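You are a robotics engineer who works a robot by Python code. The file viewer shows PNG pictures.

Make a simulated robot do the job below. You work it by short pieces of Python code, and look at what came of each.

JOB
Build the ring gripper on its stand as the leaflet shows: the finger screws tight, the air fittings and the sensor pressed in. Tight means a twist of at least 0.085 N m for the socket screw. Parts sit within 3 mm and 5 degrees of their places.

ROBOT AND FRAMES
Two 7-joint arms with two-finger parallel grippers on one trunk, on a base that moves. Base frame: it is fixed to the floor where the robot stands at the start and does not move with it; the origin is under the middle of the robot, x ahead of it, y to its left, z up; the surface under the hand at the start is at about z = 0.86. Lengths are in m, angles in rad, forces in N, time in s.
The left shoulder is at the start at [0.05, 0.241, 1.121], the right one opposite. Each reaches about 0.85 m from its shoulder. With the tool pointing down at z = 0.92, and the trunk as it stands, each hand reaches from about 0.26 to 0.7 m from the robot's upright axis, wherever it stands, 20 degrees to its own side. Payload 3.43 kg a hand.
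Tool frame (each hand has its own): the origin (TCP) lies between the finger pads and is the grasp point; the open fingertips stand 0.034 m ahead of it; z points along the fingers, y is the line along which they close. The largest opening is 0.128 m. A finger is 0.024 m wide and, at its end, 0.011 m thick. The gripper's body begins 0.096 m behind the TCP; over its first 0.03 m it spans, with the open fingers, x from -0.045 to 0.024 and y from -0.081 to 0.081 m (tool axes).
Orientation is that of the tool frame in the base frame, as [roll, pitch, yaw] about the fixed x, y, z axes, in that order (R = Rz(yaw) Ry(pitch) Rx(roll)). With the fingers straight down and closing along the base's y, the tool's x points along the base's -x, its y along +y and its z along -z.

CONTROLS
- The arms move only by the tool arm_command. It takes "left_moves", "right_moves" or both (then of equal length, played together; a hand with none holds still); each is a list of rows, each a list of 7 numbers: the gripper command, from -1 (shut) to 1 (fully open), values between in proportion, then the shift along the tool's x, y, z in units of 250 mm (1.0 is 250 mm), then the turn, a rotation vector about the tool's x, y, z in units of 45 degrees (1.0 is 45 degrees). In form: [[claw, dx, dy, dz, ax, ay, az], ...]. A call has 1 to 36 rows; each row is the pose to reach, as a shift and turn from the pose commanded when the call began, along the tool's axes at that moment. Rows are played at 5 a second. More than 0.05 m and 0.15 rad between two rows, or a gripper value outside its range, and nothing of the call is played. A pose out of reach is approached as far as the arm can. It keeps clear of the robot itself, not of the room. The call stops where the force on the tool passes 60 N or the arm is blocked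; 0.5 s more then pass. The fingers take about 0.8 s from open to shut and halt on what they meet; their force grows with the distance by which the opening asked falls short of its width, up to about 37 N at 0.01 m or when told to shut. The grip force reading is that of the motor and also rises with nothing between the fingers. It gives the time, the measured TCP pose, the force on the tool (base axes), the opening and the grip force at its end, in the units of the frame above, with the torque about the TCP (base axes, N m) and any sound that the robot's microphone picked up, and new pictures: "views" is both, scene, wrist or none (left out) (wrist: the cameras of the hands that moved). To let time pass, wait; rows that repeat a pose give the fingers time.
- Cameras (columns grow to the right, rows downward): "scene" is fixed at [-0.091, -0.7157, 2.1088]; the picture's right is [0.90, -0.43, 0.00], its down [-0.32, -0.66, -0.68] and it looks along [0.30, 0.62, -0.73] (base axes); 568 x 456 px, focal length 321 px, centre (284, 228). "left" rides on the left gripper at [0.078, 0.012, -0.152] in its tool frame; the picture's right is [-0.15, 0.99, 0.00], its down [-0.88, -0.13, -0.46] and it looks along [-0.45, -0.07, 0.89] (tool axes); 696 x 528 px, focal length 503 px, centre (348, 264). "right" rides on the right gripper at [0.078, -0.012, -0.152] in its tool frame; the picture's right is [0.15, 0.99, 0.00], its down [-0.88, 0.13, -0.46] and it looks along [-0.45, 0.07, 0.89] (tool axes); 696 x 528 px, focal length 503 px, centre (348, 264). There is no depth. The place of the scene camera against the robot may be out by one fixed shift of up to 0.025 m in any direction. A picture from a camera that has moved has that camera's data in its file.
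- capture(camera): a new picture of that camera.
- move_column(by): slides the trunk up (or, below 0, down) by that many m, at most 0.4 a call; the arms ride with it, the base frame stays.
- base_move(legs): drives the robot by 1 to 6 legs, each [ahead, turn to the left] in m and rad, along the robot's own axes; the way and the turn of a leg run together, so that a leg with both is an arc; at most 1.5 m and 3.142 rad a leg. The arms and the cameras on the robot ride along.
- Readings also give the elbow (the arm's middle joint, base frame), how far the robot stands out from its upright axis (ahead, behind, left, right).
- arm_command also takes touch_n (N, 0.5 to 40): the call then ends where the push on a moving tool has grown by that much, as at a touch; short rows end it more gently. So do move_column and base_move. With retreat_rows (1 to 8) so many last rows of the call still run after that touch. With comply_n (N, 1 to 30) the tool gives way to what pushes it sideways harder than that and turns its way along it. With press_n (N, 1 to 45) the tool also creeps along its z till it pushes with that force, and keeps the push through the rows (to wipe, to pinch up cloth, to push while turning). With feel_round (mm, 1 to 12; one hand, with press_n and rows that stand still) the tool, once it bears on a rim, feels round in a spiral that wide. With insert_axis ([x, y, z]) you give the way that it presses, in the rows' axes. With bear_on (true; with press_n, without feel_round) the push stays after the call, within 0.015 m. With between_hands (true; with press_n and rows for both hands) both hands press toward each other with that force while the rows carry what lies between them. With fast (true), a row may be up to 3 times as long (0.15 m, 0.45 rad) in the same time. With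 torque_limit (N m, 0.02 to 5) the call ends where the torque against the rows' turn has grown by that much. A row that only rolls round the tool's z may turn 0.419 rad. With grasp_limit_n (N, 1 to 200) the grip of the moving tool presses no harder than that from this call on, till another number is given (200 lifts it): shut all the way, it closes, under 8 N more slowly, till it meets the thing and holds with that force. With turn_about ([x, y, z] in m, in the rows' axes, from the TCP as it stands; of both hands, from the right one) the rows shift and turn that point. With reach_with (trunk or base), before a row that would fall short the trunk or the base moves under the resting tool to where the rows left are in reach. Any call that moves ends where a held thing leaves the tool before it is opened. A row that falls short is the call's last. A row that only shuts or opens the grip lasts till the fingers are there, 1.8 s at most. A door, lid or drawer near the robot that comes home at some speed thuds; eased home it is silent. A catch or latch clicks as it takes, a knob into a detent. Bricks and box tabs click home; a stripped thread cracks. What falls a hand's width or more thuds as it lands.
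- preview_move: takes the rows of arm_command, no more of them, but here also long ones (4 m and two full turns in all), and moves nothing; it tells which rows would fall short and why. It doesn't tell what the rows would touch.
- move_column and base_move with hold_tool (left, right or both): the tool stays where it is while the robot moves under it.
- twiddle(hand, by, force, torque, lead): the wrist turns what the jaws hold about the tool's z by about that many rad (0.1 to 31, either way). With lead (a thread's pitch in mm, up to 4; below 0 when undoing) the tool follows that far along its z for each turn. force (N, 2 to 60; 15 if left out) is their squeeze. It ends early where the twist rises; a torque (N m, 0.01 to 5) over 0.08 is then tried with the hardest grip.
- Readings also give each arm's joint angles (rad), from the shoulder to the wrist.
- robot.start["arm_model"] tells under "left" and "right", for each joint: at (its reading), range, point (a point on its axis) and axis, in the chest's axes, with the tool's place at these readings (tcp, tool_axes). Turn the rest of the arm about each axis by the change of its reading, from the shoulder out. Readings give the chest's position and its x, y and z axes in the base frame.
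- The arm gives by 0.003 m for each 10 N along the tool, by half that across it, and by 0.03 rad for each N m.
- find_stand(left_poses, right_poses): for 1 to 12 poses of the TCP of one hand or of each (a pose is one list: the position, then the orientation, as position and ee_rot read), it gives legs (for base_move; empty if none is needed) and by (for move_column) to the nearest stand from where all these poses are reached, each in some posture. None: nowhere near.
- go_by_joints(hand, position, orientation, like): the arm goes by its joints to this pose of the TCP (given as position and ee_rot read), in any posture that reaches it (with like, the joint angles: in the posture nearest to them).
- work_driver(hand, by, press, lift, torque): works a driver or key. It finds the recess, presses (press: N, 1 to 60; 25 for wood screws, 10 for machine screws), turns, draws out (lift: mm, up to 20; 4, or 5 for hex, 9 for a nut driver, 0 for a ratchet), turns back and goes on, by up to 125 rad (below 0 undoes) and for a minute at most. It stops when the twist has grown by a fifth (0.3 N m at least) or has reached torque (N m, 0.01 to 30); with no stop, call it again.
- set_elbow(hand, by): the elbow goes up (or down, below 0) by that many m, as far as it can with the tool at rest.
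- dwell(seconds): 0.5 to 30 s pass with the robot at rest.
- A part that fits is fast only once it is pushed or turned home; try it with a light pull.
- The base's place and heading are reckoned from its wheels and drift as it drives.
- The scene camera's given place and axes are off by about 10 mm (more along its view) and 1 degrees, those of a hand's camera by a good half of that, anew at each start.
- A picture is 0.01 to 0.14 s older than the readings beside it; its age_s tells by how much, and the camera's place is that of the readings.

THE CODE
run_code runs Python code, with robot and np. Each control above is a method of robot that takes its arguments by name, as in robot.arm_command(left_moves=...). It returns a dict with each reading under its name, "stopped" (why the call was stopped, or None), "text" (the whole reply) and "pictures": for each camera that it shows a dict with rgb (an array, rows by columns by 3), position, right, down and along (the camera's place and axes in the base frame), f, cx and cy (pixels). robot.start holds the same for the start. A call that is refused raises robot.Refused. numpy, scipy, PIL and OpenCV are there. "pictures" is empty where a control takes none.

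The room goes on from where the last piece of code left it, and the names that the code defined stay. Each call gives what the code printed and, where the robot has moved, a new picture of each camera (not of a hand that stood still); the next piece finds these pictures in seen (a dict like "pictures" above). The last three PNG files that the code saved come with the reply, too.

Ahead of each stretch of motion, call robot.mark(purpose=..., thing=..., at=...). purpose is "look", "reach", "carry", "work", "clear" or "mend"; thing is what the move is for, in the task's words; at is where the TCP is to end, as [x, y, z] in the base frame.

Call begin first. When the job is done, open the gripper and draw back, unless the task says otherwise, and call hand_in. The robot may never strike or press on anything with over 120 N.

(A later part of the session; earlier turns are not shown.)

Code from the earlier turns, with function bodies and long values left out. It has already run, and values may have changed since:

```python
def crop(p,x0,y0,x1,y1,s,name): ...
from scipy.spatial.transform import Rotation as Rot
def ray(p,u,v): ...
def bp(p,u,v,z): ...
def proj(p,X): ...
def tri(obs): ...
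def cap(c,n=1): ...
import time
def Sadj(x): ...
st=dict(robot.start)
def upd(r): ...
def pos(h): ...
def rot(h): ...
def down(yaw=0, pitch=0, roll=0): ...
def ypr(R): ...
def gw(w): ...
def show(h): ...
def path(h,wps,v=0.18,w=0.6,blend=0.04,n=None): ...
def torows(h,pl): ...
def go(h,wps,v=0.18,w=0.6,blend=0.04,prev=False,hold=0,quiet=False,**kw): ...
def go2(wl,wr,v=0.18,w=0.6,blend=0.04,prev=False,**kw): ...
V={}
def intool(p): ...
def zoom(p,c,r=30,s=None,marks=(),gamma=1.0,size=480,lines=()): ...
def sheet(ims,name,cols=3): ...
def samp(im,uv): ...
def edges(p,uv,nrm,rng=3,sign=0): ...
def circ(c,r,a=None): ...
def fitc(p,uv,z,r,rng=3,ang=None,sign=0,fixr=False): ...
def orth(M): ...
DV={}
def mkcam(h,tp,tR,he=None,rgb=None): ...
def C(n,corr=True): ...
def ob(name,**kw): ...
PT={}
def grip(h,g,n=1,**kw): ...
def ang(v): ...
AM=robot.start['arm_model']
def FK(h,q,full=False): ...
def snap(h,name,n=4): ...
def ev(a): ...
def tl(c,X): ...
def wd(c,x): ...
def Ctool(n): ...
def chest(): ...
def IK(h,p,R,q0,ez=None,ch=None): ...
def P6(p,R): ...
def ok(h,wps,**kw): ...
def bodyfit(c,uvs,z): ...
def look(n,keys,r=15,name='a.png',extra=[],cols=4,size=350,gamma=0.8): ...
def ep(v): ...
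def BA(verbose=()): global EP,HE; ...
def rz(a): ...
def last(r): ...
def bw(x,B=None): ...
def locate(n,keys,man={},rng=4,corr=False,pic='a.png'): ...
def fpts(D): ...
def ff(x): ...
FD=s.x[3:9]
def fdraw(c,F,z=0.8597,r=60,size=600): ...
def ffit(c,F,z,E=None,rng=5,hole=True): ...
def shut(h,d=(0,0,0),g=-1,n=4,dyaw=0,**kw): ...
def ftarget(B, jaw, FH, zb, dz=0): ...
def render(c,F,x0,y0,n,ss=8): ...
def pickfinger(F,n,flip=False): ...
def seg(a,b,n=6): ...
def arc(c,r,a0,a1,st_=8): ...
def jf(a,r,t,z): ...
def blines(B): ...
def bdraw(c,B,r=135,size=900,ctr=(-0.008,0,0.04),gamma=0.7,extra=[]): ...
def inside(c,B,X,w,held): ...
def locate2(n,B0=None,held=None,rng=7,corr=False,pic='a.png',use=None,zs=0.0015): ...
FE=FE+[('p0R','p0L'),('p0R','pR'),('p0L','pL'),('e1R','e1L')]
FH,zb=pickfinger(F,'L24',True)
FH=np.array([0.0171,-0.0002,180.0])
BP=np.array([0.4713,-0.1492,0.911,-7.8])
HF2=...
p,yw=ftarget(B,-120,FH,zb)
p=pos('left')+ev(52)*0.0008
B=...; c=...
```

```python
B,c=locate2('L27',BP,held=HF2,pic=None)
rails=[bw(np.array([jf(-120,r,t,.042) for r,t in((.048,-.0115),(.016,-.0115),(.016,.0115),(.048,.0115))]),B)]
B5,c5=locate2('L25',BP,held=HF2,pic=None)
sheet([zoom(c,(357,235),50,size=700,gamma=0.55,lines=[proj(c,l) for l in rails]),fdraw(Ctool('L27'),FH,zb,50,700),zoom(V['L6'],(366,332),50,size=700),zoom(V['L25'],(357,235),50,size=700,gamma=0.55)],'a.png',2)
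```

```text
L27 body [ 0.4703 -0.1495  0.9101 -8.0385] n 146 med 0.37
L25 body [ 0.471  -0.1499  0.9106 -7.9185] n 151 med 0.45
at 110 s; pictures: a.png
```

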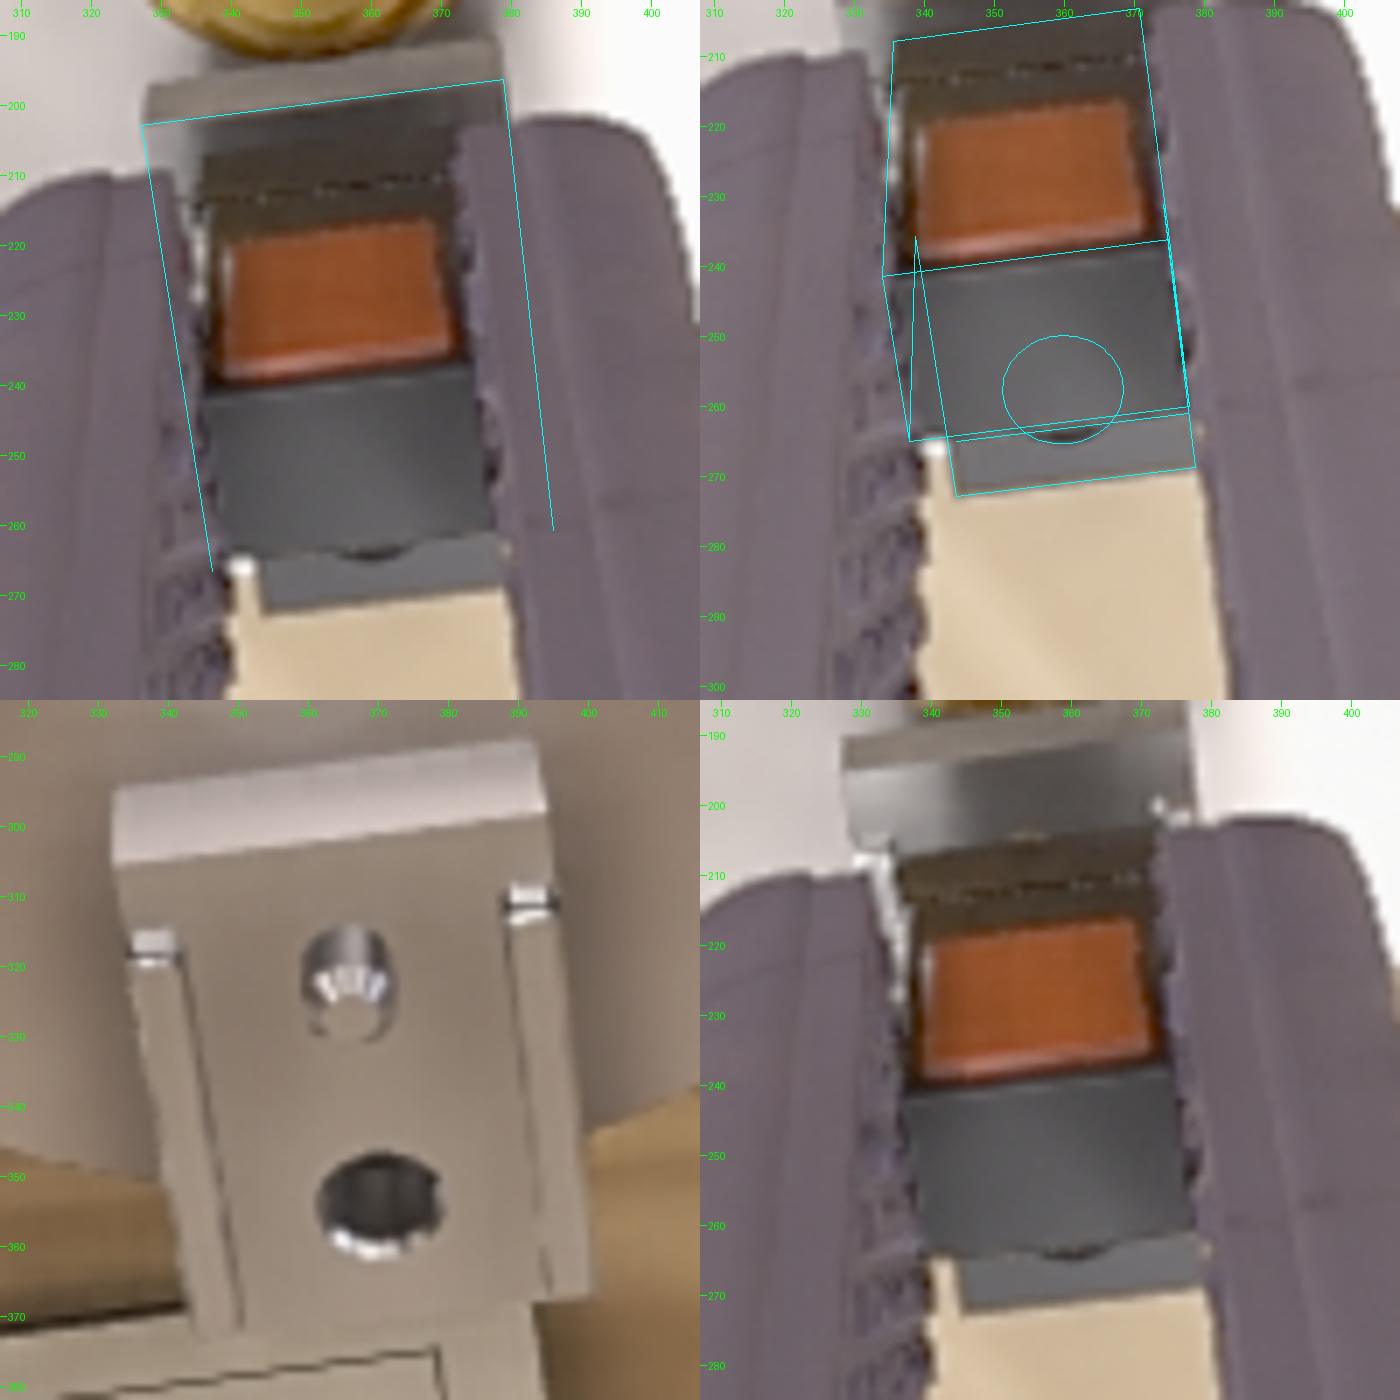

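```python
robot.mark(purpose='clear',thing='third finger',at=list(pos('left')+[0,0,0.04]))
grip('left',gw(0.027));snap('left','L28');PLACED=[0,120,-120]
B,c=locate2('L28',BP,pic=None)
def fl(B,a,dz=0):
    P_=fpts(FD);w=lambda k:bw(jf(a,.04,0,.042+dz)+rz(a+180).apply(P_[k]),B)
    return [np.array([w(x),w(y)]) for x,y in FE]+[circ(w('h'),0.0037)]
def fall(c,B,size=470,r=45): return [zoom(c,proj(c,bw(jf(a,.031,0,.058),B)),r,size=size,gamma=0.55,lines=[proj(c,l) for l in fl(B,a)]) for a in(120,0,-120)]
sheet(fall(c,B)+[zoom(c,(357,235),45,size=470,gamma=0.55),zoom(V['L27'],(357,235),45,size=470,gamma=0.55)],'a.png')
```

```text
left t 110.7 p [ 0.4557 -0.1678  1.0095] ypr [-127.86   -0.11   -0.09] F [-0.4, 0.6, 0.5] T [-0.01, 0.01, -0.02] w 0.0268 gf 0.0 q [1.988, 0.649, -1.602, 1.897, 1.958, -1.676, -0.227] stop None
L28 body [ 0.4708 -0.1499  0.9103 -8.132 ] n 135 med 0.41
at 111 s; pictures: scene, left, a.png
```

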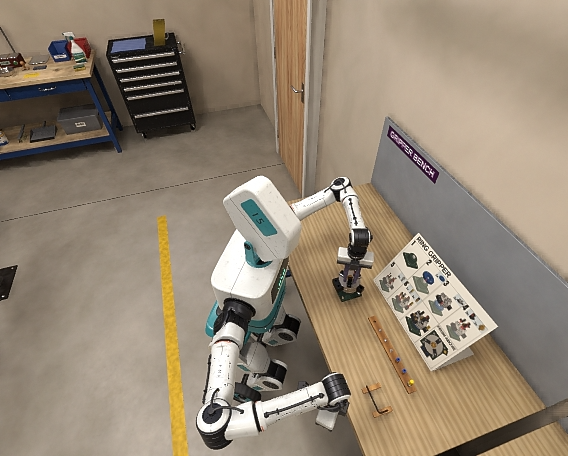

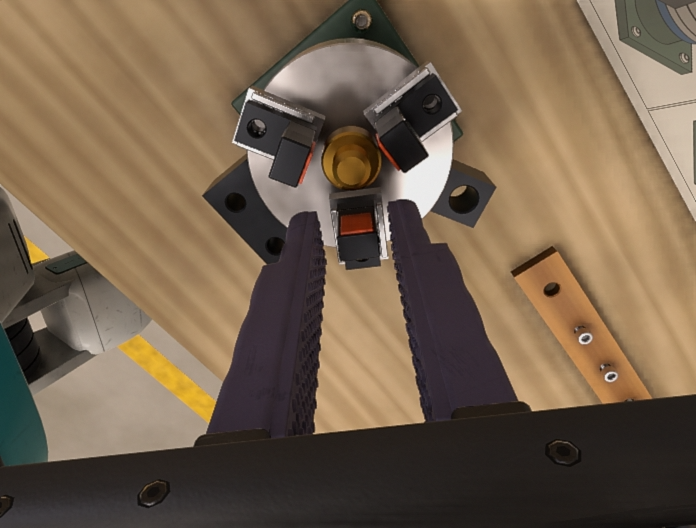

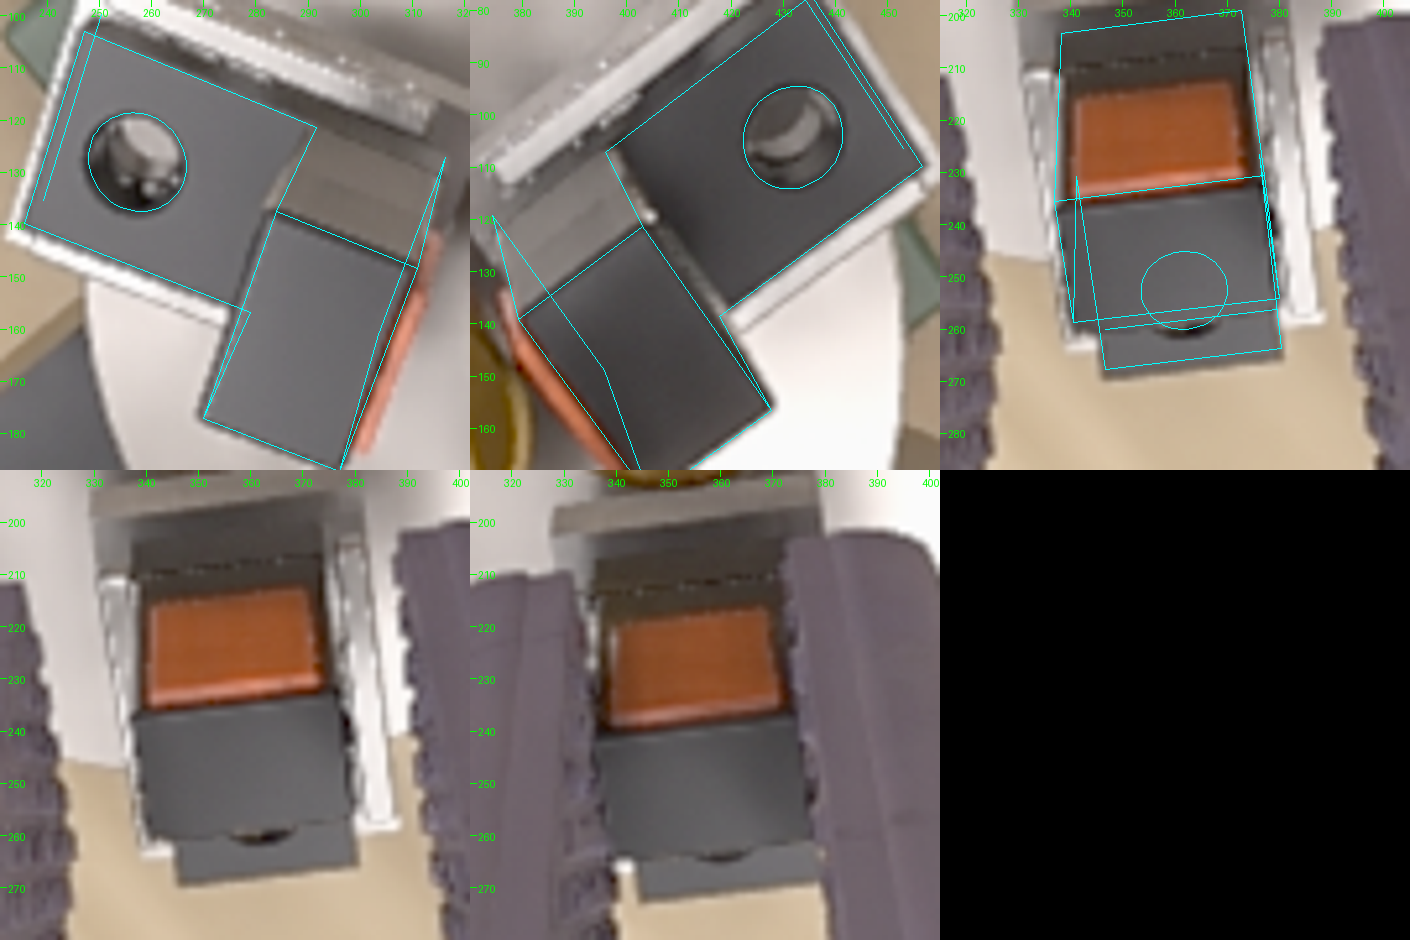

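```python
p=pos('left')
wp=[(p+[0,0,0.032],None),(p+[0,0,0.045],down(-50))]
if ok('left',wp):
    go('left',wp,v=0.08,w=0.7,blend=0.008);snap('left','L29')
    B,c=locate2('L29',BP,pic=None)
    sheet(fall(c,B)+[zoom(c,proj(c,bw(jf(a,.031,0,.058),B)),45,size=470,gamma=0.55) for a in(120,0,-120)],'a.png')
```

```text
15 every row is in reach
left t 113.9 p [ 0.457  -0.1667  1.0548] ypr [-49.88  -0.     0.03] F [-0.4, -0.1, -0.2] T [-0.01, 0.01, 0.0] w 0.0268 gf 0.1 q [2.21, 0.618, -1.744, 1.819, 2.119, -1.649, 1.047] stop None
L29 body [ 0.4735 -0.1496  0.9111 -7.8088] n 164 med 0.61
at 114 s; pictures: scene, left, a.png
```

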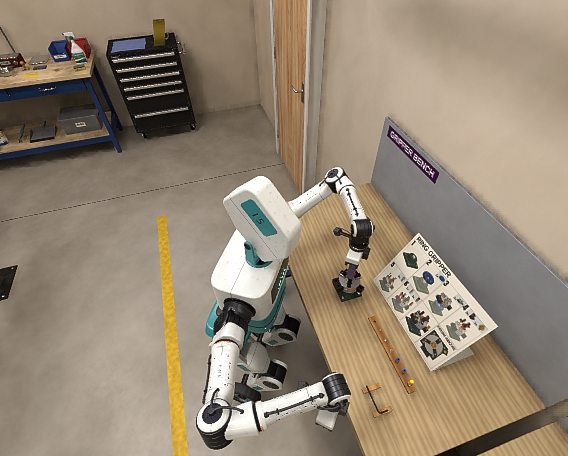

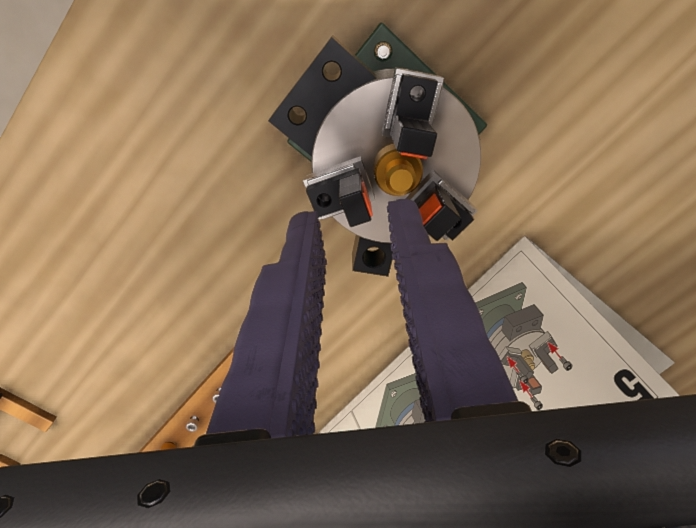

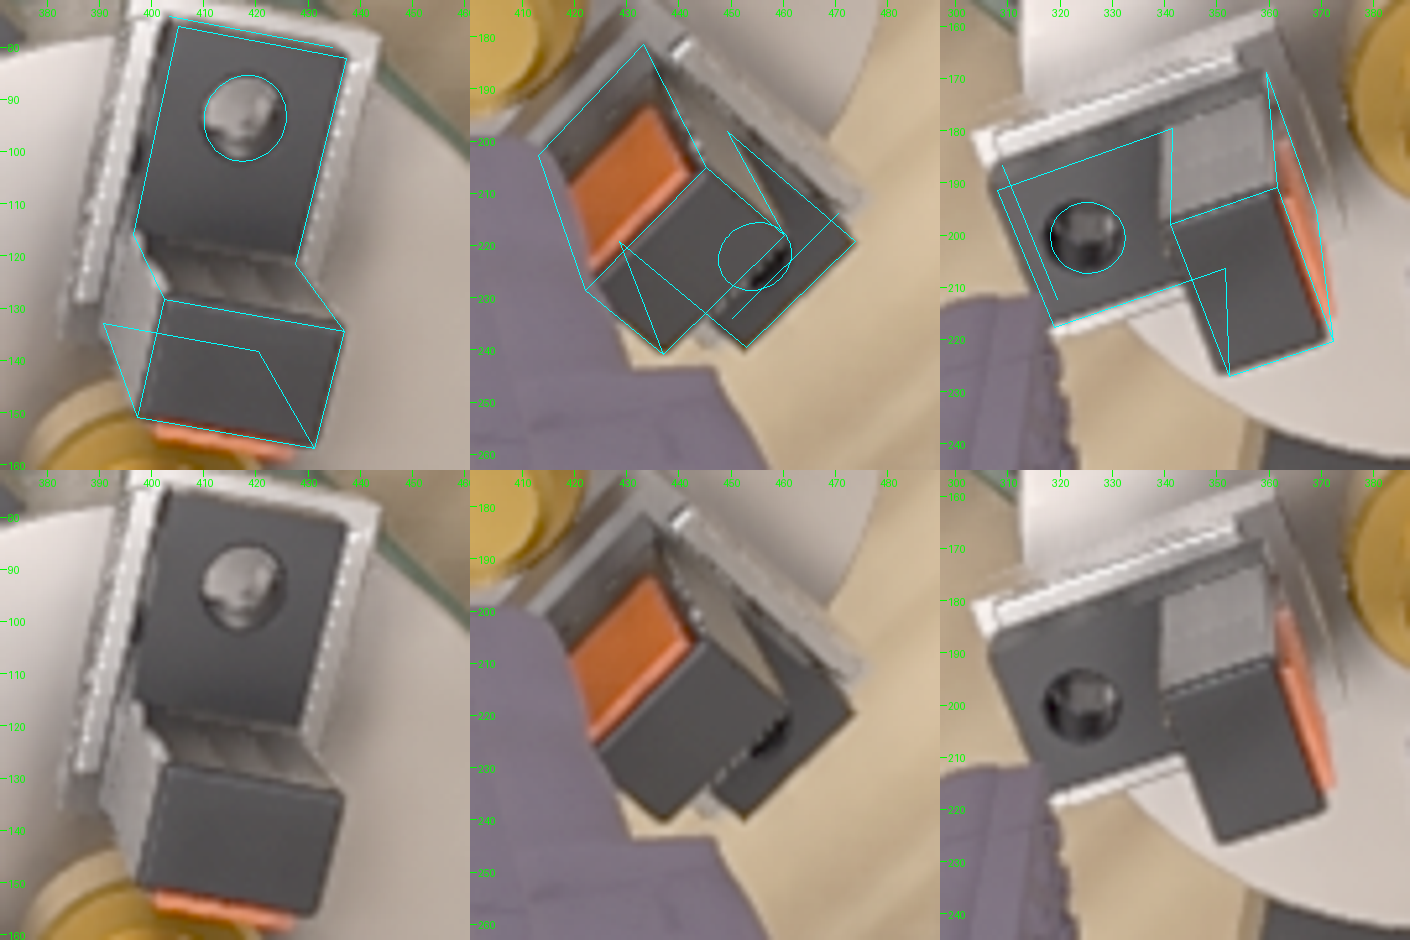

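```python
def AIK(h,p,R,ch,n=72):
    """all postures of the present shoulder family along the elbow circle -> list of (margin,q,elbow)"""
    out=[];q=np.array(st[h+'_joint angles'])
    for ez in ch[0][2]+np.arange(0.24,-0.061,-0.03):
        q_,e,m,el=IK(h,p,R,q,ez,ch)
        if e<0.001: out.append((m,q_,el));q=q_
    return out
def best(h,p,R,ch):
    o=AIK(h,p,R,ch);return max(o,key=lambda a:a[0]) if o else (-9,np.zeros(7),None)
H3={a:bw(jf(a,.04,0,0.0497)) for a in(0,120,-120)};print(H3)
for hd in(-15,-8,0,6,12):
    ch=(np.array([0.074,-0.001,1.1027]),rz(hd));ch2=(np.array([0.074,-0.001,1.19]),rz(hd))
    print(hd,'R',[round(float(best('right',H3[a]+[0,0,0.04],down(y),ch)[0]),2) for a,y in((0,-8),(120,-68),(-120,52))],'L q2',[best('left',H3[a]+[0,0,0.115],down(-60),ch2)[1][[1,3,5]].round(2) for a in H3])
sheet([zoom(V['R0'],(100,125),45,size=600,gamma=0.6),zoom(V['R24'],(540,345),60,size=600,gamma=0.6),zoom(V['R2'],(50,260),70,size=600,gamma=0.6),zoom(V['R4'],(40,290),60,size=600,gamma=0.6)],'a.png',2)
```

```text
{0: array([ 0.5109, -0.1546,  0.9607]), 120: array([ 0.4562, -0.1122,  0.9607]), -120: array([ 0.4468, -0.1808,  0.9607])}
-15 R [-0.3, -0.32, -0.11] L q2 [array([ 0.05,  1.3 , -1.55]), array([ 0.19,  1.64, -1.44]), array([-0.02,  1.4 , -1.55])]
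-8 R [-0.12, -0.16, 0.05] L q2 [array([-0.11,  1.13, -1.66]), array([ 0.05,  1.51, -1.55]), array([-0.17,  1.25, -1.66])]
0 R [0.06, 0.01, 0.2] L q2 [array([-0.33,  0.91, -1.66]), array([-0.12,  1.36, -1.66]), array([-0.36,  1.08, -1.66])]
6 R [0.17, 0.12, 0.32] L q2 [array([-0.5 ,  0.7 , -1.65]), array([-0.25,  1.24, -1.55]), array([-0.5 ,  0.93, -1.66])]
12 R [0.3, 0.25, 0.3] L q2 [array([-0.73,  0.41, -1.78]), array([-0.62,  1.12, -1.23]), array([-0.8 ,  0.79, -1.38])]
at 114 s; pictures: a.png
```

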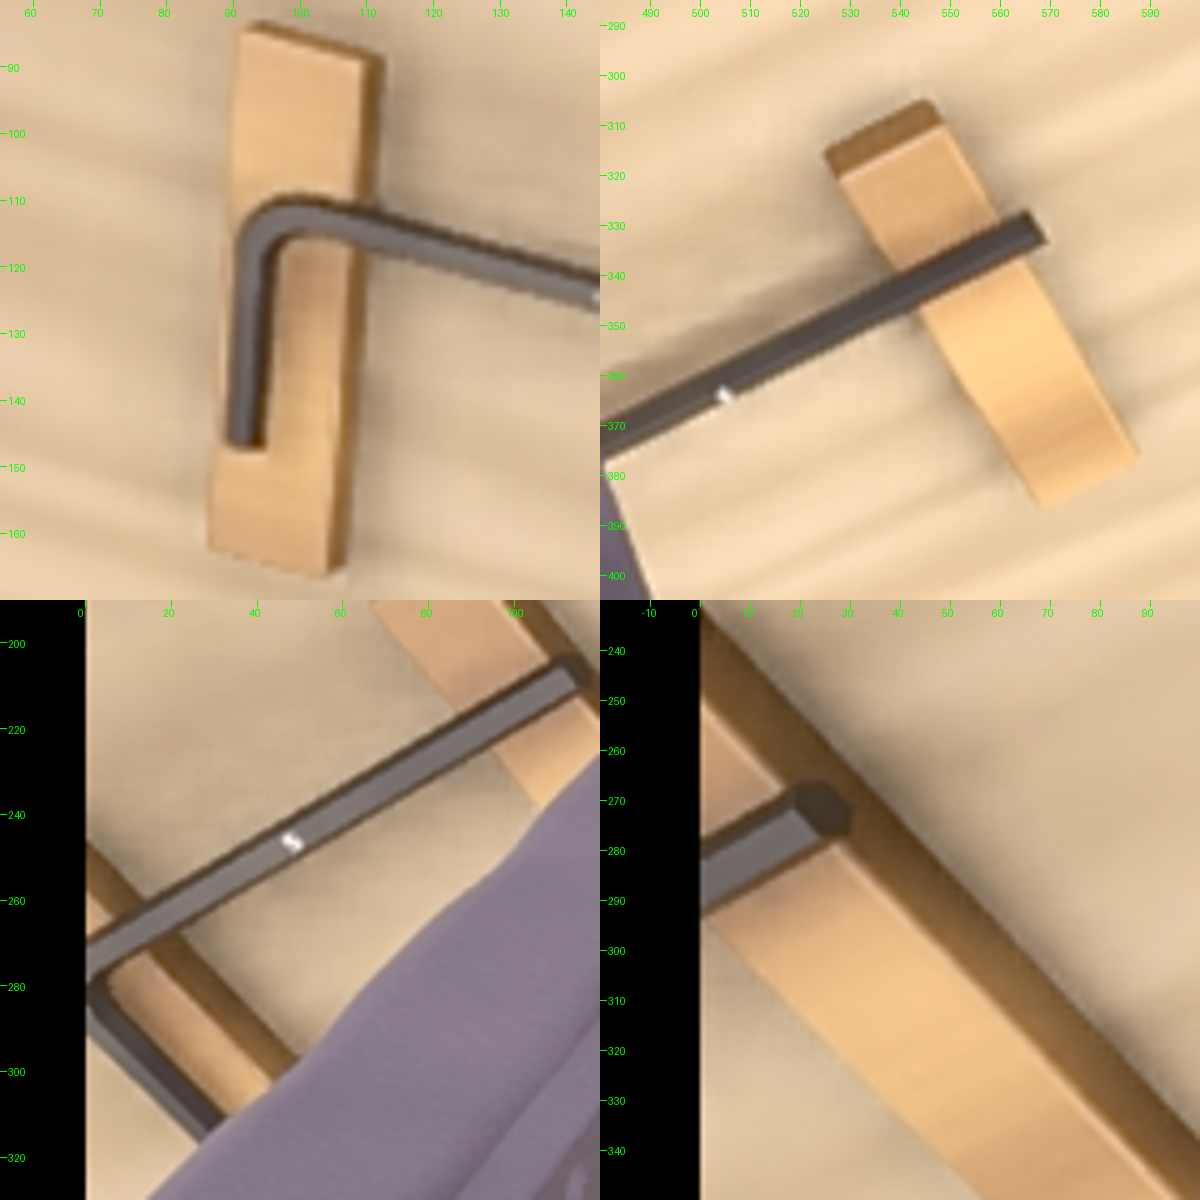

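```python
robot.mark(purpose='reach',thing='first socket screw',at=[0.479,-0.366,0.905])
r=upd(robot.base_move(legs=[[0,np.radians(49.5)]]));print(st['robot x, y, heading'],r['stopped']);show('right');show('left')
snap('right','R25');look('R25',['s1','s2','s3','stFR','stNR','l5a','l5c','l6a'],r=20)
```

```text
[0.0747, -0.001, 0.117] None
right t 117.0 p [ 0.5239 -0.315   0.9905] ypr [-1.24  0.34 -0.03] F [0.0, 0.1, 0.1] T [-0.01, 0.03, 0.03] w 0.0248 gf 0.0 q [-0.684, 1.993, 0.888, 1.852, 1.92, -1.623, 0.735] stop None
left t 117.0 p [0.4495 0.1814 1.0528] ypr [-0.66  0.06  0.03] F [0.0, -0.2, -0.3] T [-0.02, 0.03, 0.01] w 0.0268 gf 0.1 q [2.208, 0.616, -1.742, 1.819, 2.119, -1.649, 1.047] stop None
at 117 s; pictures: scene, right, left, a.png
```

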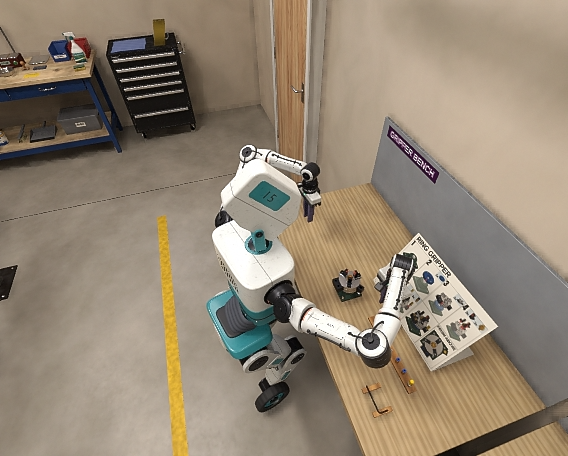

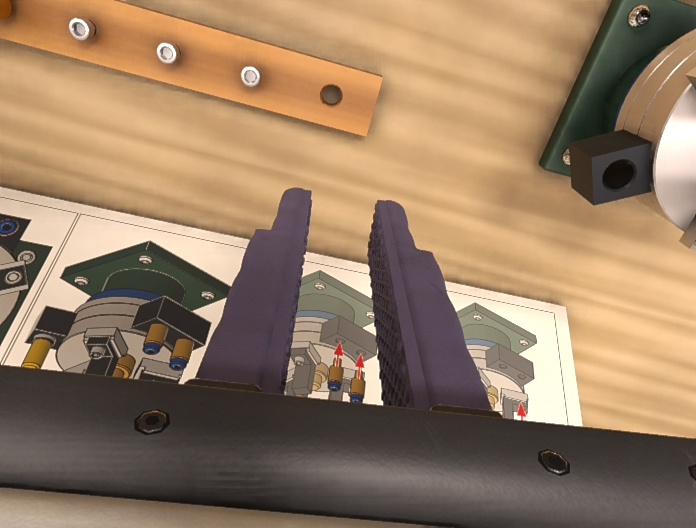

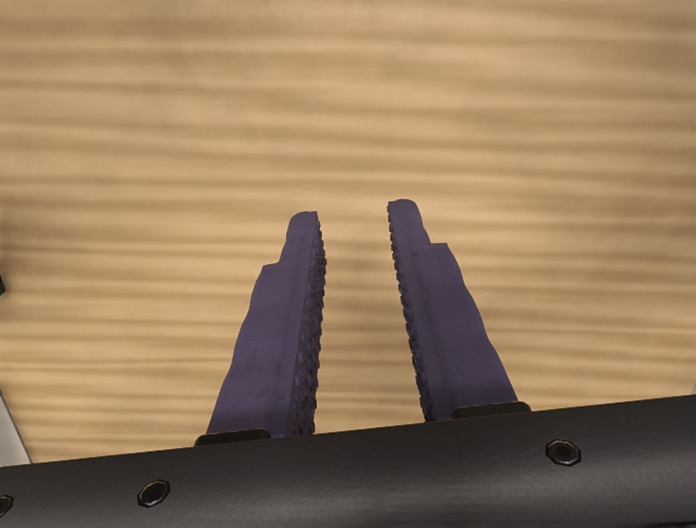

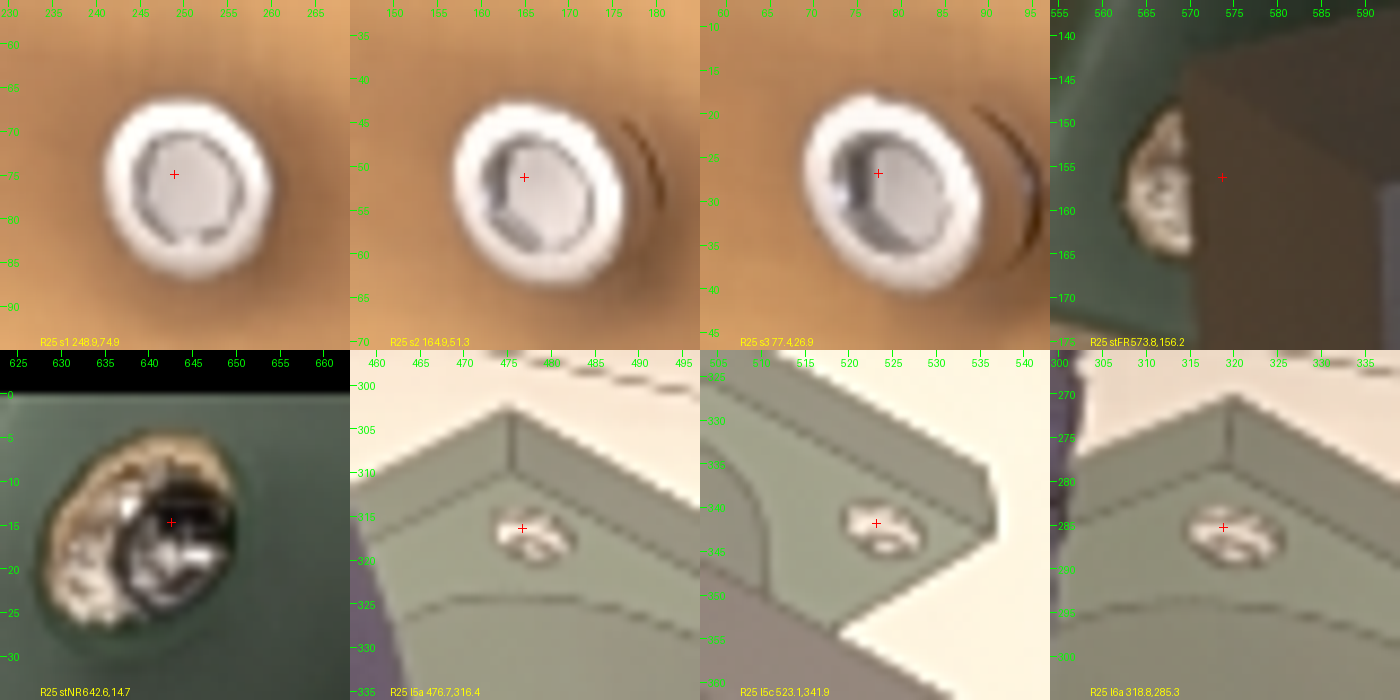

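```python
ob('s1',R25=(250.4,76.3));ob('s2',R25=(166.5,53.0));ob('s3',R25=(79.0,29.1));ob('stNR',R25=(643.2,17.4));ob('l5a',R25=(478,317.3));ob('l5c',R25=(523.9,342.6));ob('l6a',R25=(320.1,286.2));ob('l6b',R25=(319.3,278.2))
BA(('s1','s2','s3'))
c=C('R18');q=fitc(c,(242.4,196.1),0.876,0.005,2,ang=np.arange(-150,40,8));print('head r',q['r'])
c=C('R0')
print(tri([(c,146,124.3),(C('R2'),48,246.3)]),tri([(C('R2'),112,208.5),(C('R4'),20.5,275),(c,200.8,140.3)]))
kz=0.8685
A_,B_=bp(c,201.5,139.7,kz),bp(c,112,113.9,kz);C_,D_=bp(c,92,147,kz),bp(c,93.3,121,kz)
kd=(A_-B_)/np.linalg.norm(A_-B_);K0=B_+kd*((D_-B_)@kd);print(A_,K0,C_,ang(kd),ang(C_-D_),np.linalg.norm(A_-K0),np.linalg.norm(C_-K0))
def unit(v): v=np.array(v,float);return v/np.linalg.norm(v)
def rod(a,t):
    K=np.array([[0,-a[2],a[1]],[a[2],0,-a[0]],[-a[1],a[0],0]]);return np.eye(3)+np.sin(t)*K+(1-np.cos(t))*K@K
def cr(a,b): return np.array([a[1]*b[2]-a[2]*b[1],a[2]*b[0]-a[0]*b[2],a[0]*b[1]-a[1]*b[0]])
def sp1(a,u,v): u=u-a*(a@u);v=v-a*(a@v);return np.arctan2(a@cr(u,v),u@v)
def dec(R,a1,a2,a3):
    v=R@a3;al=a1@v;be=a2@a3;g=np.sqrt(max(1-al*al-be*be,0));o=[]
    for s in(1,-1):
        z=al*a1+be*a2+s*g*cr(a1,a2);t2=sp1(a2,a3,z);t1=sp1(a1,z,v);R3=rod(a2,-t2)@rod(a1,-t1)@R;o.append(np.array([t1,t2,sp1(a3,a2,R3@a2)]))
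    return o
def wrap(x,m=0): return (x-m+np.pi)%(2*np.pi)-np.pi+m
def SIK(h,p,Rm,ch,psis=np.radians(np.arange(0,360,8))):
    m=AM[h];ax_=[unit(a) for a in m['axis']];pt=np.array(m['point']);at=np.array(m['at']);rg=np.array(m['range']);Sh,E0,W0=pt[1],pt[3],pt[5];T0=np.array(m['tool_axes']).T
    cM=ch[1].as_matrix();p=cM.T@(p-ch[0]);Rm=cM.T@Rm;W=p-Rm[:,2]*0.236;l1,l2=np.linalg.norm(E0-Sh),np.linalg.norm(W0-E0);d=np.linalg.norm(W-Sh)
    if d>l1+l2-0.002: return []
    bend=lambda d:np.arccos((d*d-l1*l1-l2*l2)/(2*l1*l2));d4=bend(d)-bend(np.linalg.norm(W0-Sh));R4=rod(ax_[3],d4);W1=E0+R4@(W0-E0)
    fr=lambda u,e:np.array([u,unit(e-u*(u@e)),unit(cr(u,e))]).T
    F0=fr(unit(W1-Sh),E0-Sh);u=unit(W-Sh);e0=unit([0,0,1]-u*u[2]);out=[]
    for ps in psis:
        Rs=fr(u,rod(u,ps)@e0)@F0.T
        s=[wrap(at[:3]+x,rg[:3].mean(1)) for x in dec(Rs,*ax_[:3])];s=[x for x in s if (x[1]>np.pi/2)==(h=='right')] or s;s=s[0]
        w=[wrap(at[4:]+x) for x in dec((Rs@R4).T@Rm@T0.T,*ax_[4:])];w=min(w,key=lambda x:x[1])
        q=np.r_[s,at[3]+d4,w];out.append((np.minimum(q-rg[:,0],rg[:,1]-q).min(),q,cM@(Sh+Rs@(E0-Sh))+ch[0]))
    return out
def sbest(h,p,Rm,ch,**k): 
    o=SIK(h,p,Rm,ch,**k);return max(o,key=lambda a:a[0]) if o else (-9,np.zeros(7),np.zeros(3))
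for h in('left','right'):
    o=SIK(h,pos(h),rot(h).as_matrix(),chest());print(min(o,key=lambda a:np.linalg.norm(a[2]-st[h+'_elbow'])),st[h+'_joint angles'])
```

```text
s2 [ 0.4771 -0.4082  0.8769] {'R0': 0.2, 'R2': 0.1, 'R4': 0.1, 'R13': 0.1, 'R18': 0.0, 'R25': 0.1}
s1 [ 0.4831 -0.3668  0.8768] {'R0': 0.2, 'L0': 0.1, 'R4': 0.2, 'R13': 0.3, 'R18': 0.1, 'R25': 0.2}
s3 [ 0.4714 -0.4498  0.8766] {'R0': 0.1, 'R2': 0.1, 'R13': 0.1, 'R25': 0.1}
cost 37.1 R [-0.0008  0.0019 -0.0042 -0.0093  0.0012  0.0031] L [ 0.0031 -0.005  -0.001  -0.0055  0.0032 -0.0114] fg [ 0.0005 -0.0003 -0.0001  0.0002] ep [[-0.0002 -0.      0.0017]
 [-0.0009 -0.001   0.0002]] dv rms [0.0006 0.0004 0.0004 0.0006 0.0007 0.0008]
head r 0.004867639534374116
(array([ 0.3097, -0.5589,  0.8697]), [array([-0.3,  0.3]), array([-0.1, -0.6])]) (array([ 0.3167, -0.5121,  0.8703]), [array([ 0.5, -0. ]), array([-0.8, -0.7]), array([-0.2,  0.3])])
[ 0.3164 -0.5117  0.8685] [ 0.3027 -0.6021  0.8685] [ 0.3364 -0.6067  0.8685] 81.42805097748655 -7.480907929716903 0.09136783081176436 0.03394356471635731
(np.float64(0.37900769514399846), array([ 2.2342,  0.6122, -1.7756,  1.8178,  2.1342, -1.6281,  1.034 ]), array([0.2848, 0.4314, 1.2609])) [2.208, 0.616, -1.742, 1.819, 2.119, -1.649, 1.047]
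(np.float64(0.3895052301232327), array([-0.675 ,  1.9981,  0.8753,  1.8484,  1.9255, -1.6176,  0.731 ]), array([ 0.2833, -0.4956,  1.2043])) [-0.684, 1.993, 0.888, 1.852, 1.92, -1.623, 0.735]
at 117 s; pictures: none, as the robot has not moved
```

```python
K0[2]=0.868
KR0=Rot.from_matrix(np.array([ev(81.8),ev(-8.2),[0,0,-1]]).T)   # columns: k (to tip), s (short arm), n
def rtool(Kp,KR,sg,a=0.055,dep=0.028):
    M=KR.as_matrix();x=sg*M[:,0];z=M[:,2];return Kp+M[:,0]*a-z*dep,np.array([x,cr(z,x),z]).T
def ltool(Kp,KR,sg,b=0.010):
    M=KR.as_matrix();z=M[:,0];y=sg*M[:,2];return Kp-z*b,np.array([cr(y,z),y,z]).T
ch=chest();rng_=np.random.default_rng(0);res_=[]
for sg in(1,-1): print(sg,sbest('right',*rtool(K0,KR0,sg),ch))
def good(h,p,M):
    o=[a for a in SIK(h,p,M,ch,psis=np.radians(np.arange(15,170,15))*(1 if h=='right' else -1)) if a[2][2]>0.96]
    o=[(min(a[0],2.1-abs(a[1][6])+0.3,(a[1][1]+0.15) if h=='left' else 9,abs(a[1][5])),)+a[1:] for a in o]
    return max(o,key=lambda a:a[0]) if o else (-9,None,None)
t=time.time()
for i in range(1500):
    KR=Rot.from_rotvec(unit(rng_.normal(size=3))*rng_.uniform(1.4,2.7))*KR0;M=KR.as_matrix()
    if M[2,0]>0.05 or M[2,2]>0.1: continue
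    Kp=np.array([rng_.uniform(0.36,0.55),rng_.uniform(-0.2,0.1),rng_.uniform(1.05,1.15)])
    for sl in(1,-1):
        l=good('left',*ltool(Kp,KR,sl))
        if l[0]<0.12: continue
        for sg in(1,-1):
            r_=good('right',*rtool(Kp,KR,sg))
            if r_[0]>0.12: res_.append((np.degrees((KR*KR0.inv()).magnitude()),np.degrees(np.arccos(-M[2,0])),sg,sl,Kp,KR,l,r_))
print(time.time()-t,len(res_))
res_.sort(key=lambda a:a[0]+a[1])
for a in res_[:12]: print(round(a[0]),round(a[1]),a[2:5],'k',a[5].as_matrix()[:,0].round(2),'n',a[5].as_matrix()[:,2].round(2),'\n   L',round(a[6][0],2),a[6][1].round(2),'R',round(a[7][0],2),a[7][1].round(2))
```

```text
1 (np.float64(0.3385896722829429), array([ 1.4448,  2.227 , -1.4158,  2.0413,  1.6642, -1.585 ,  1.6546]), array([ 0.0124, -0.51  ,  1.1259]))
-1 (np.float64(0.3385896722829429), array([ 1.4448,  2.227 , -1.4158,  2.0413,  1.6642, -1.585 , -1.487 ]), array([ 0.0124, -0.51  ,  1.1259]))
2.984811305999756 41
114 62 (1, -1, array([ 0.3692, -0.1103,  1.1418])) k [ 0.78 -0.41 -0.48] n [-0.36  0.33 -0.87] 
   L 0.22 [ 2.69  0.07 -1.49  2.21  1.42 -1.13  0.2 ] R 0.19 [-0.91  2.24  1.5   1.71  2.57 -1.81 -1.46]
114 62 (-1, -1, array([ 0.3692, -0.1103,  1.1418])) k [ 0.78 -0.41 -0.48] n [-0.36  0.33 -0.87] 
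   L 0.22 [ 2.69  0.07 -1.49  2.21  1.42 -1.13  0.2 ] R 0.19 [-0.91  2.24  1.5   1.71  2.57 -1.81  1.68]
148 37 (-1, 1, array([0.4134, 0.0339, 1.0791])) k [ 0.46 -0.38 -0.8 ] n [-0.06  0.89 -0.46] 
   L 0.25 [ 2.7   0.54 -1.95  2.27  2.03 -0.78  1.7 ] R 0.13 [-0.41  2.44  0.35  2.21 -2.58 -0.63  0.77]
148 37 (-1, -1, array([0.4134, 0.0339, 1.0791])) k [ 0.46 -0.38 -0.8 ] n [-0.06  0.89 -0.46] 
   L 0.25 [ 2.7   0.54 -1.95  2.27  2.03 -0.78 -1.44] R 0.13 [-0.41  2.44  0.35  2.21 -2.58 -0.63  0.77]
133 56 (1, 1, array([ 0.536 , -0.0932,  1.1484])) k [ 0.59 -0.58 -0.56] n [-0.21  0.56 -0.8 ] 
   L 0.31 [ 1.68  0.16 -1.05  1.84  1.13 -1.36  2.09] R 0.15 [-0.86  2.41  1.1   1.2   2.68 -1.65 -1.67]
133 56 (-1, 1, array([ 0.536 , -0.0932,  1.1484])) k [ 0.59 -0.58 -0.56] n [-0.21  0.56 -0.8 ] 
   L 0.31 [ 1.68  0.16 -1.05  1.84  1.13 -1.36  2.09] R 0.15 [-0.86  2.41  1.1   1.2   2.68 -1.65  1.47]
133 56 (1, -1, array([ 0.536 , -0.0932,  1.1484])) k [ 0.59 -0.58 -0.56] n [-0.21  0.56 -0.8 ] 
   L 0.43 [ 2.08  0.28 -1.47  1.84  1.39 -0.96 -0.91] R 0.15 [-0.86  2.41  1.1   1.2   2.68 -1.65 -1.67]
133 56 (-1, -1, array([ 0.536 , -0.0932,  1.1484])) k [ 0.59 -0.58 -0.56] n [-0.21  0.56 -0.8 ] 
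   L 0.43 [ 2.08  0.28 -1.47  1.84  1.39 -0.96 -0.91] R 0.15 [-0.86  2.41  1.1   1.2   2.68 -1.65  1.47]
145 46 (1, 1, array([0.4274, 0.0564, 1.088 ])) k [ 0.39 -0.6  -0.7 ] n [-0.28  0.65 -0.71] 
   L 0.22 [ 2.64  0.79 -2.08  2.29  2.17 -0.61  1.66] R 0.17 [-0.98  2.38  1.26  1.83  2.64 -1.1  -1.13]
145 46 (-1, 1, array([0.4274, 0.0564, 1.088 ])) k [ 0.39 -0.6  -0.7 ] n [-0.28  0.65 -0.71] 
   L 0.22 [ 2.64  0.79 -2.08  2.29  2.17 -0.61  1.66] R 0.17 [-0.98  2.38  1.26  1.83  2.64 -1.1   2.01]
145 46 (1, -1, array([0.4274, 0.0564, 1.088 ])) k [ 0.39 -0.6  -0.7 ] n [-0.28  0.65 -0.71] 
   L 0.22 [ 2.64  0.79 -2.08  2.29  2.17 -0.61 -1.49] R 0.17 [-0.98  2.38  1.26  1.83  2.64 -1.1  -1.13]
145 46 (-1, -1, array([0.4274, 0.0564, 1.088 ])) k [ 0.39 -0.6  -0.7 ] n [-0.28  0.65 -0.71] 
   L 0.22 [ 2.64  0.79 -2.08  2.29  2.17 -0.61 -1.49] R 0.17 [-0.98  2.38  1.26  1.83  2.64 -1.1   2.01]
at 117 s; pictures: none, as the robot has not moved
```

```python
def headfit(c,X,z,rng=6):
    a0=ang(X-c['position'])
    q=fitc(c,proj(c,X),z,0.0046,rng,ang=np.arange(0,360,8),sign=-1);return q
def toscrew(X,yw,off,n,via=[]):
    tg=np.r_[X[:2],0.9050]-ev(yw)*off
    wp=via+[(tg+[0,0,0.03],down(yw),gw(0.024)),(tg,None)]
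    assert ok('right',wp)
    go('right',wp,v=0.13,w=0.7,blend=0.018);snap('right',n);c=C(n);q=headfit(c,X,0.8768);print(q['c'],q['r'],tl(c,q['c']))
    zoom(c,q['uv'],45,size=600,lines=[q['line']]).save('a.png');return q
q=toscrew(PT['s1']-DV['R25'][:3],-30,0.0045,'R26')
```

```text
8 every row is in reach
right t 118.8 p [ 0.4807 -0.3635  0.9047] ypr [-29.89   0.06  -0.21] F [0.0, -0.4, -0.2] T [0.0, 0.0, 0.03] w 0.0248 gf 0.1 q [-0.644, 1.698, 0.716, 2.033, 1.689, -1.587, 1.185] stop None
[ 0.4835 -0.3662  0.8768] 0.004757957698524792 [-0.0037 -0.0008  0.0279]
at 119 s; pictures: scene, right, a.png
```

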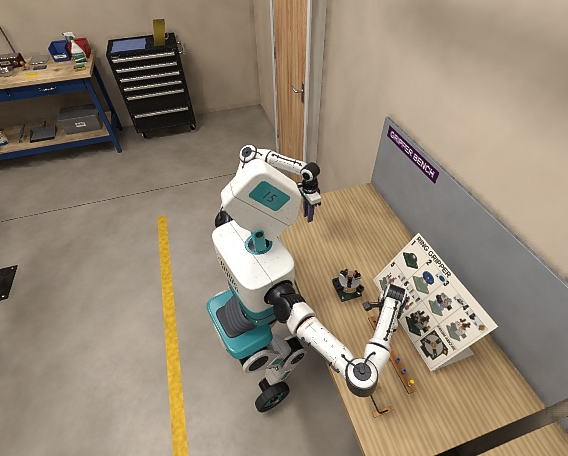

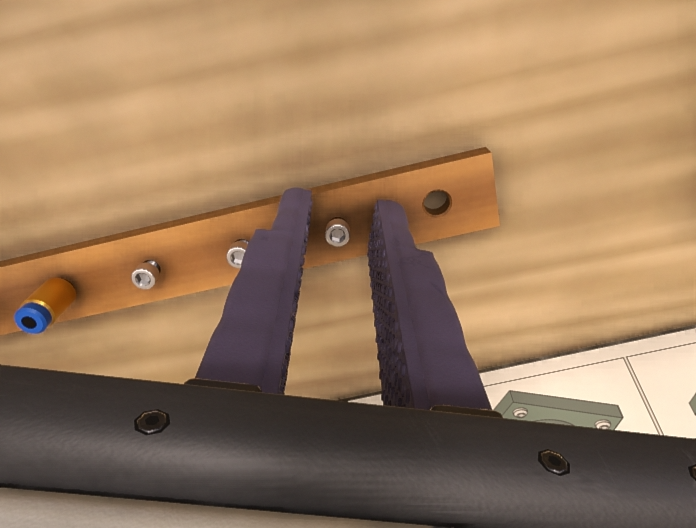

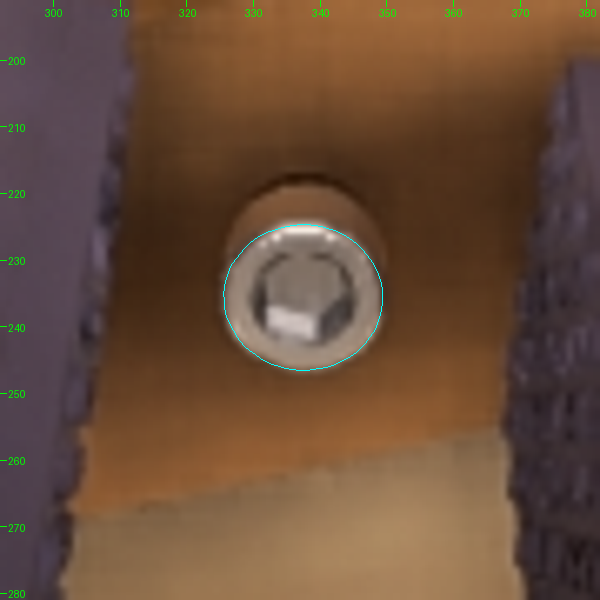

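```python
def gripscrew(q,off,n0,n):
    c=C(n0);t=tl(c,q['c']);d=c['tR'].apply([t[0]+off,t[1],0]);assert np.linalg.norm(d)<0.004
    shut('right',d,grasp_limit_n=20,n=5);snap('right',n);k=Ctool(n);zt=0.8768-(c['tp'][2]+pos('right')[2]+0.905)/3
    q2=fitc(k,proj(k,[off,0,zt]),zt,0.0047,3,ang=np.r_[np.arange(-60,60,8),np.arange(120,240,8)],sign=-1,fixr=True);print(q2['c'],q2['r'])
    zoom(k,q2['uv'],35,size=600,lines=[q2['line']],gamma=0.7).save('a.png');return q2['c']
SH=gripscrew(q,0.0045,'R26','R27')
```

```text
right t 120.8 p [ 0.4779 -0.3654  0.9056] ypr [-29.89   0.06  -0.21] F [-0.9, 0.2, -0.3] T [-0.02, 0.0, 0.04] w 0.0091 gf 19.3 q [-0.641, 1.689, 0.716, 2.04, 1.686, -1.593, 1.189] stop None
[ 0.0055  0.0001 -0.0283] 0.0047
at 121 s; pictures: scene, right, a.png
```

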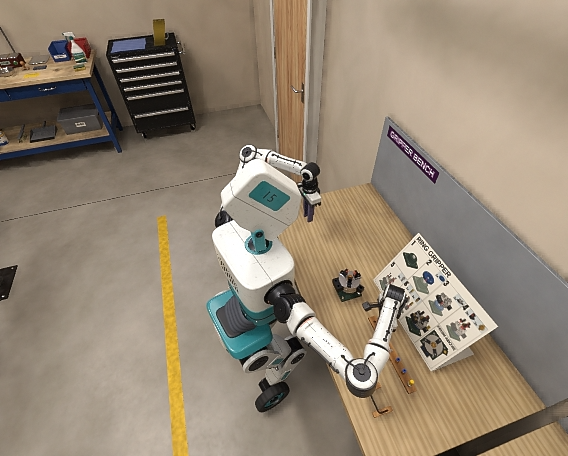

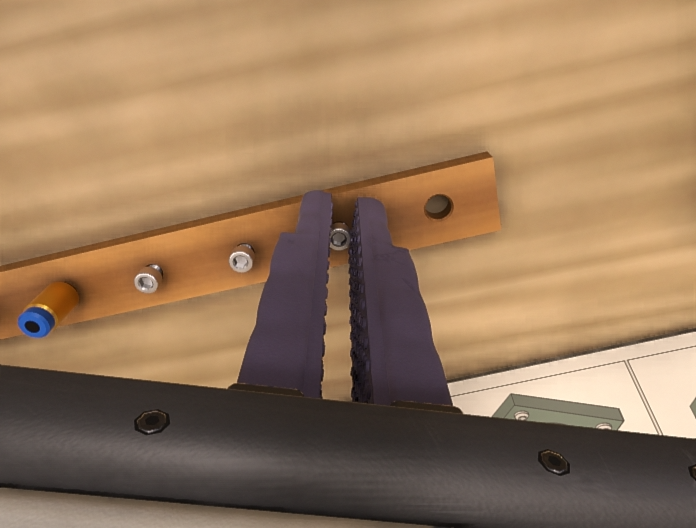

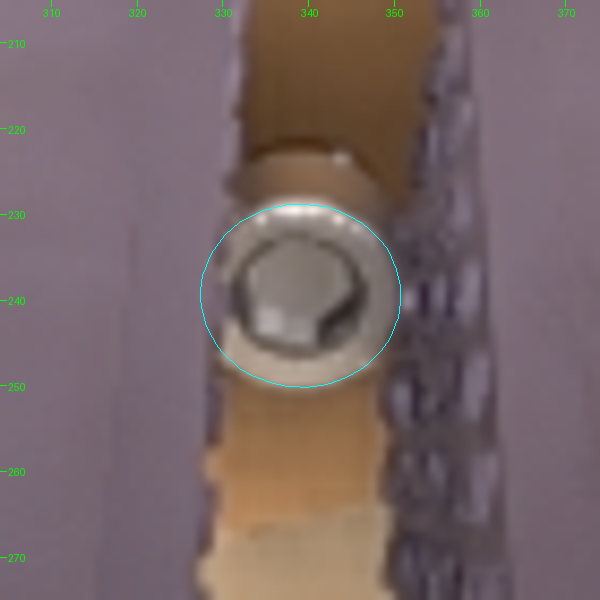

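```python
BP=np.array([0.4735,-0.1477,0.911,-8.0])
def starget(B,jaw,yw,SH,rr=0.04):
    h=bw(jf(jaw,rr,0,0.0497),B);return h-rz(yw).apply(SH-[0,0,0.017])
def carryscrew(jaw,yw,n,name):
    p=starget(BP,jaw,yw,SH);o=ev(BP[3]+jaw)*0.0015;p0=pos('right');u=unit((p-p0)*[1,1,0])
    wp=[(p0+[0,0,0.035],None),(np.r_[(BP[:3]-u*0.085)[:2],1.05],down(0.7*yw+0.3*ypr(rot('right'))[0])),(np.r_[(p+o)[:2],1.052],down(yw)),(p+o+[0,0,0.008],None)]
    if jaw!=120: wp=[wp[0],(np.r_[(p-u*0.04)[:2],1.05],down(yw))]+wp[2:]
    assert ok('right',wp+[(p-[0,0,0.015],None)])
    robot.mark(purpose='carry',thing=name,at=list(p-[0,0,0.008]))
    go('right',wp,v=0.14,w=0.7,blend=0.016);snap('right',n)
    B,c=locate2(n,BP,held=([-0.012,-0.006,0.026],[0.012,0.006,0.046]),pic=None)
    k=Ctool(n);sl=[proj(k,circ(SH,0.0047)),proj(k,circ(SH-[0,0,0.017],0.003))]
    sheet([zoom(c,proj(c,bw(jf(jaw,.036,0,.055),B)),45,size=700,gamma=0.6,lines=[proj(c,l) for l in fl(B,jaw)]+sl),bdraw(c,B,size=700)],'a.png')
    print(starget(B,jaw,ypr(rot('right'))[0],SH));return B,c
B,c=carryscrew(120,-68,'R28','first socket screw')
```

```text
14 every row is in reach
right t 124.5 p [ 0.4568 -0.1035  1.0131] ypr [-67.99  -0.17   0.15] F [1.1, -0.5, 0.8] T [-0.01, 0.03, 0.01] w 0.0091 gf 20.5 q [-0.696, 2.512, 1.054, 2.005, 2.22, -1.372, 2.431] stop None
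R28 body [ 0.4724 -0.1487  0.9113 -7.7014] n 86 med 0.47
[ 0.4551 -0.1066  1.0063]
at 124 s; pictures: scene, right, a.png
```

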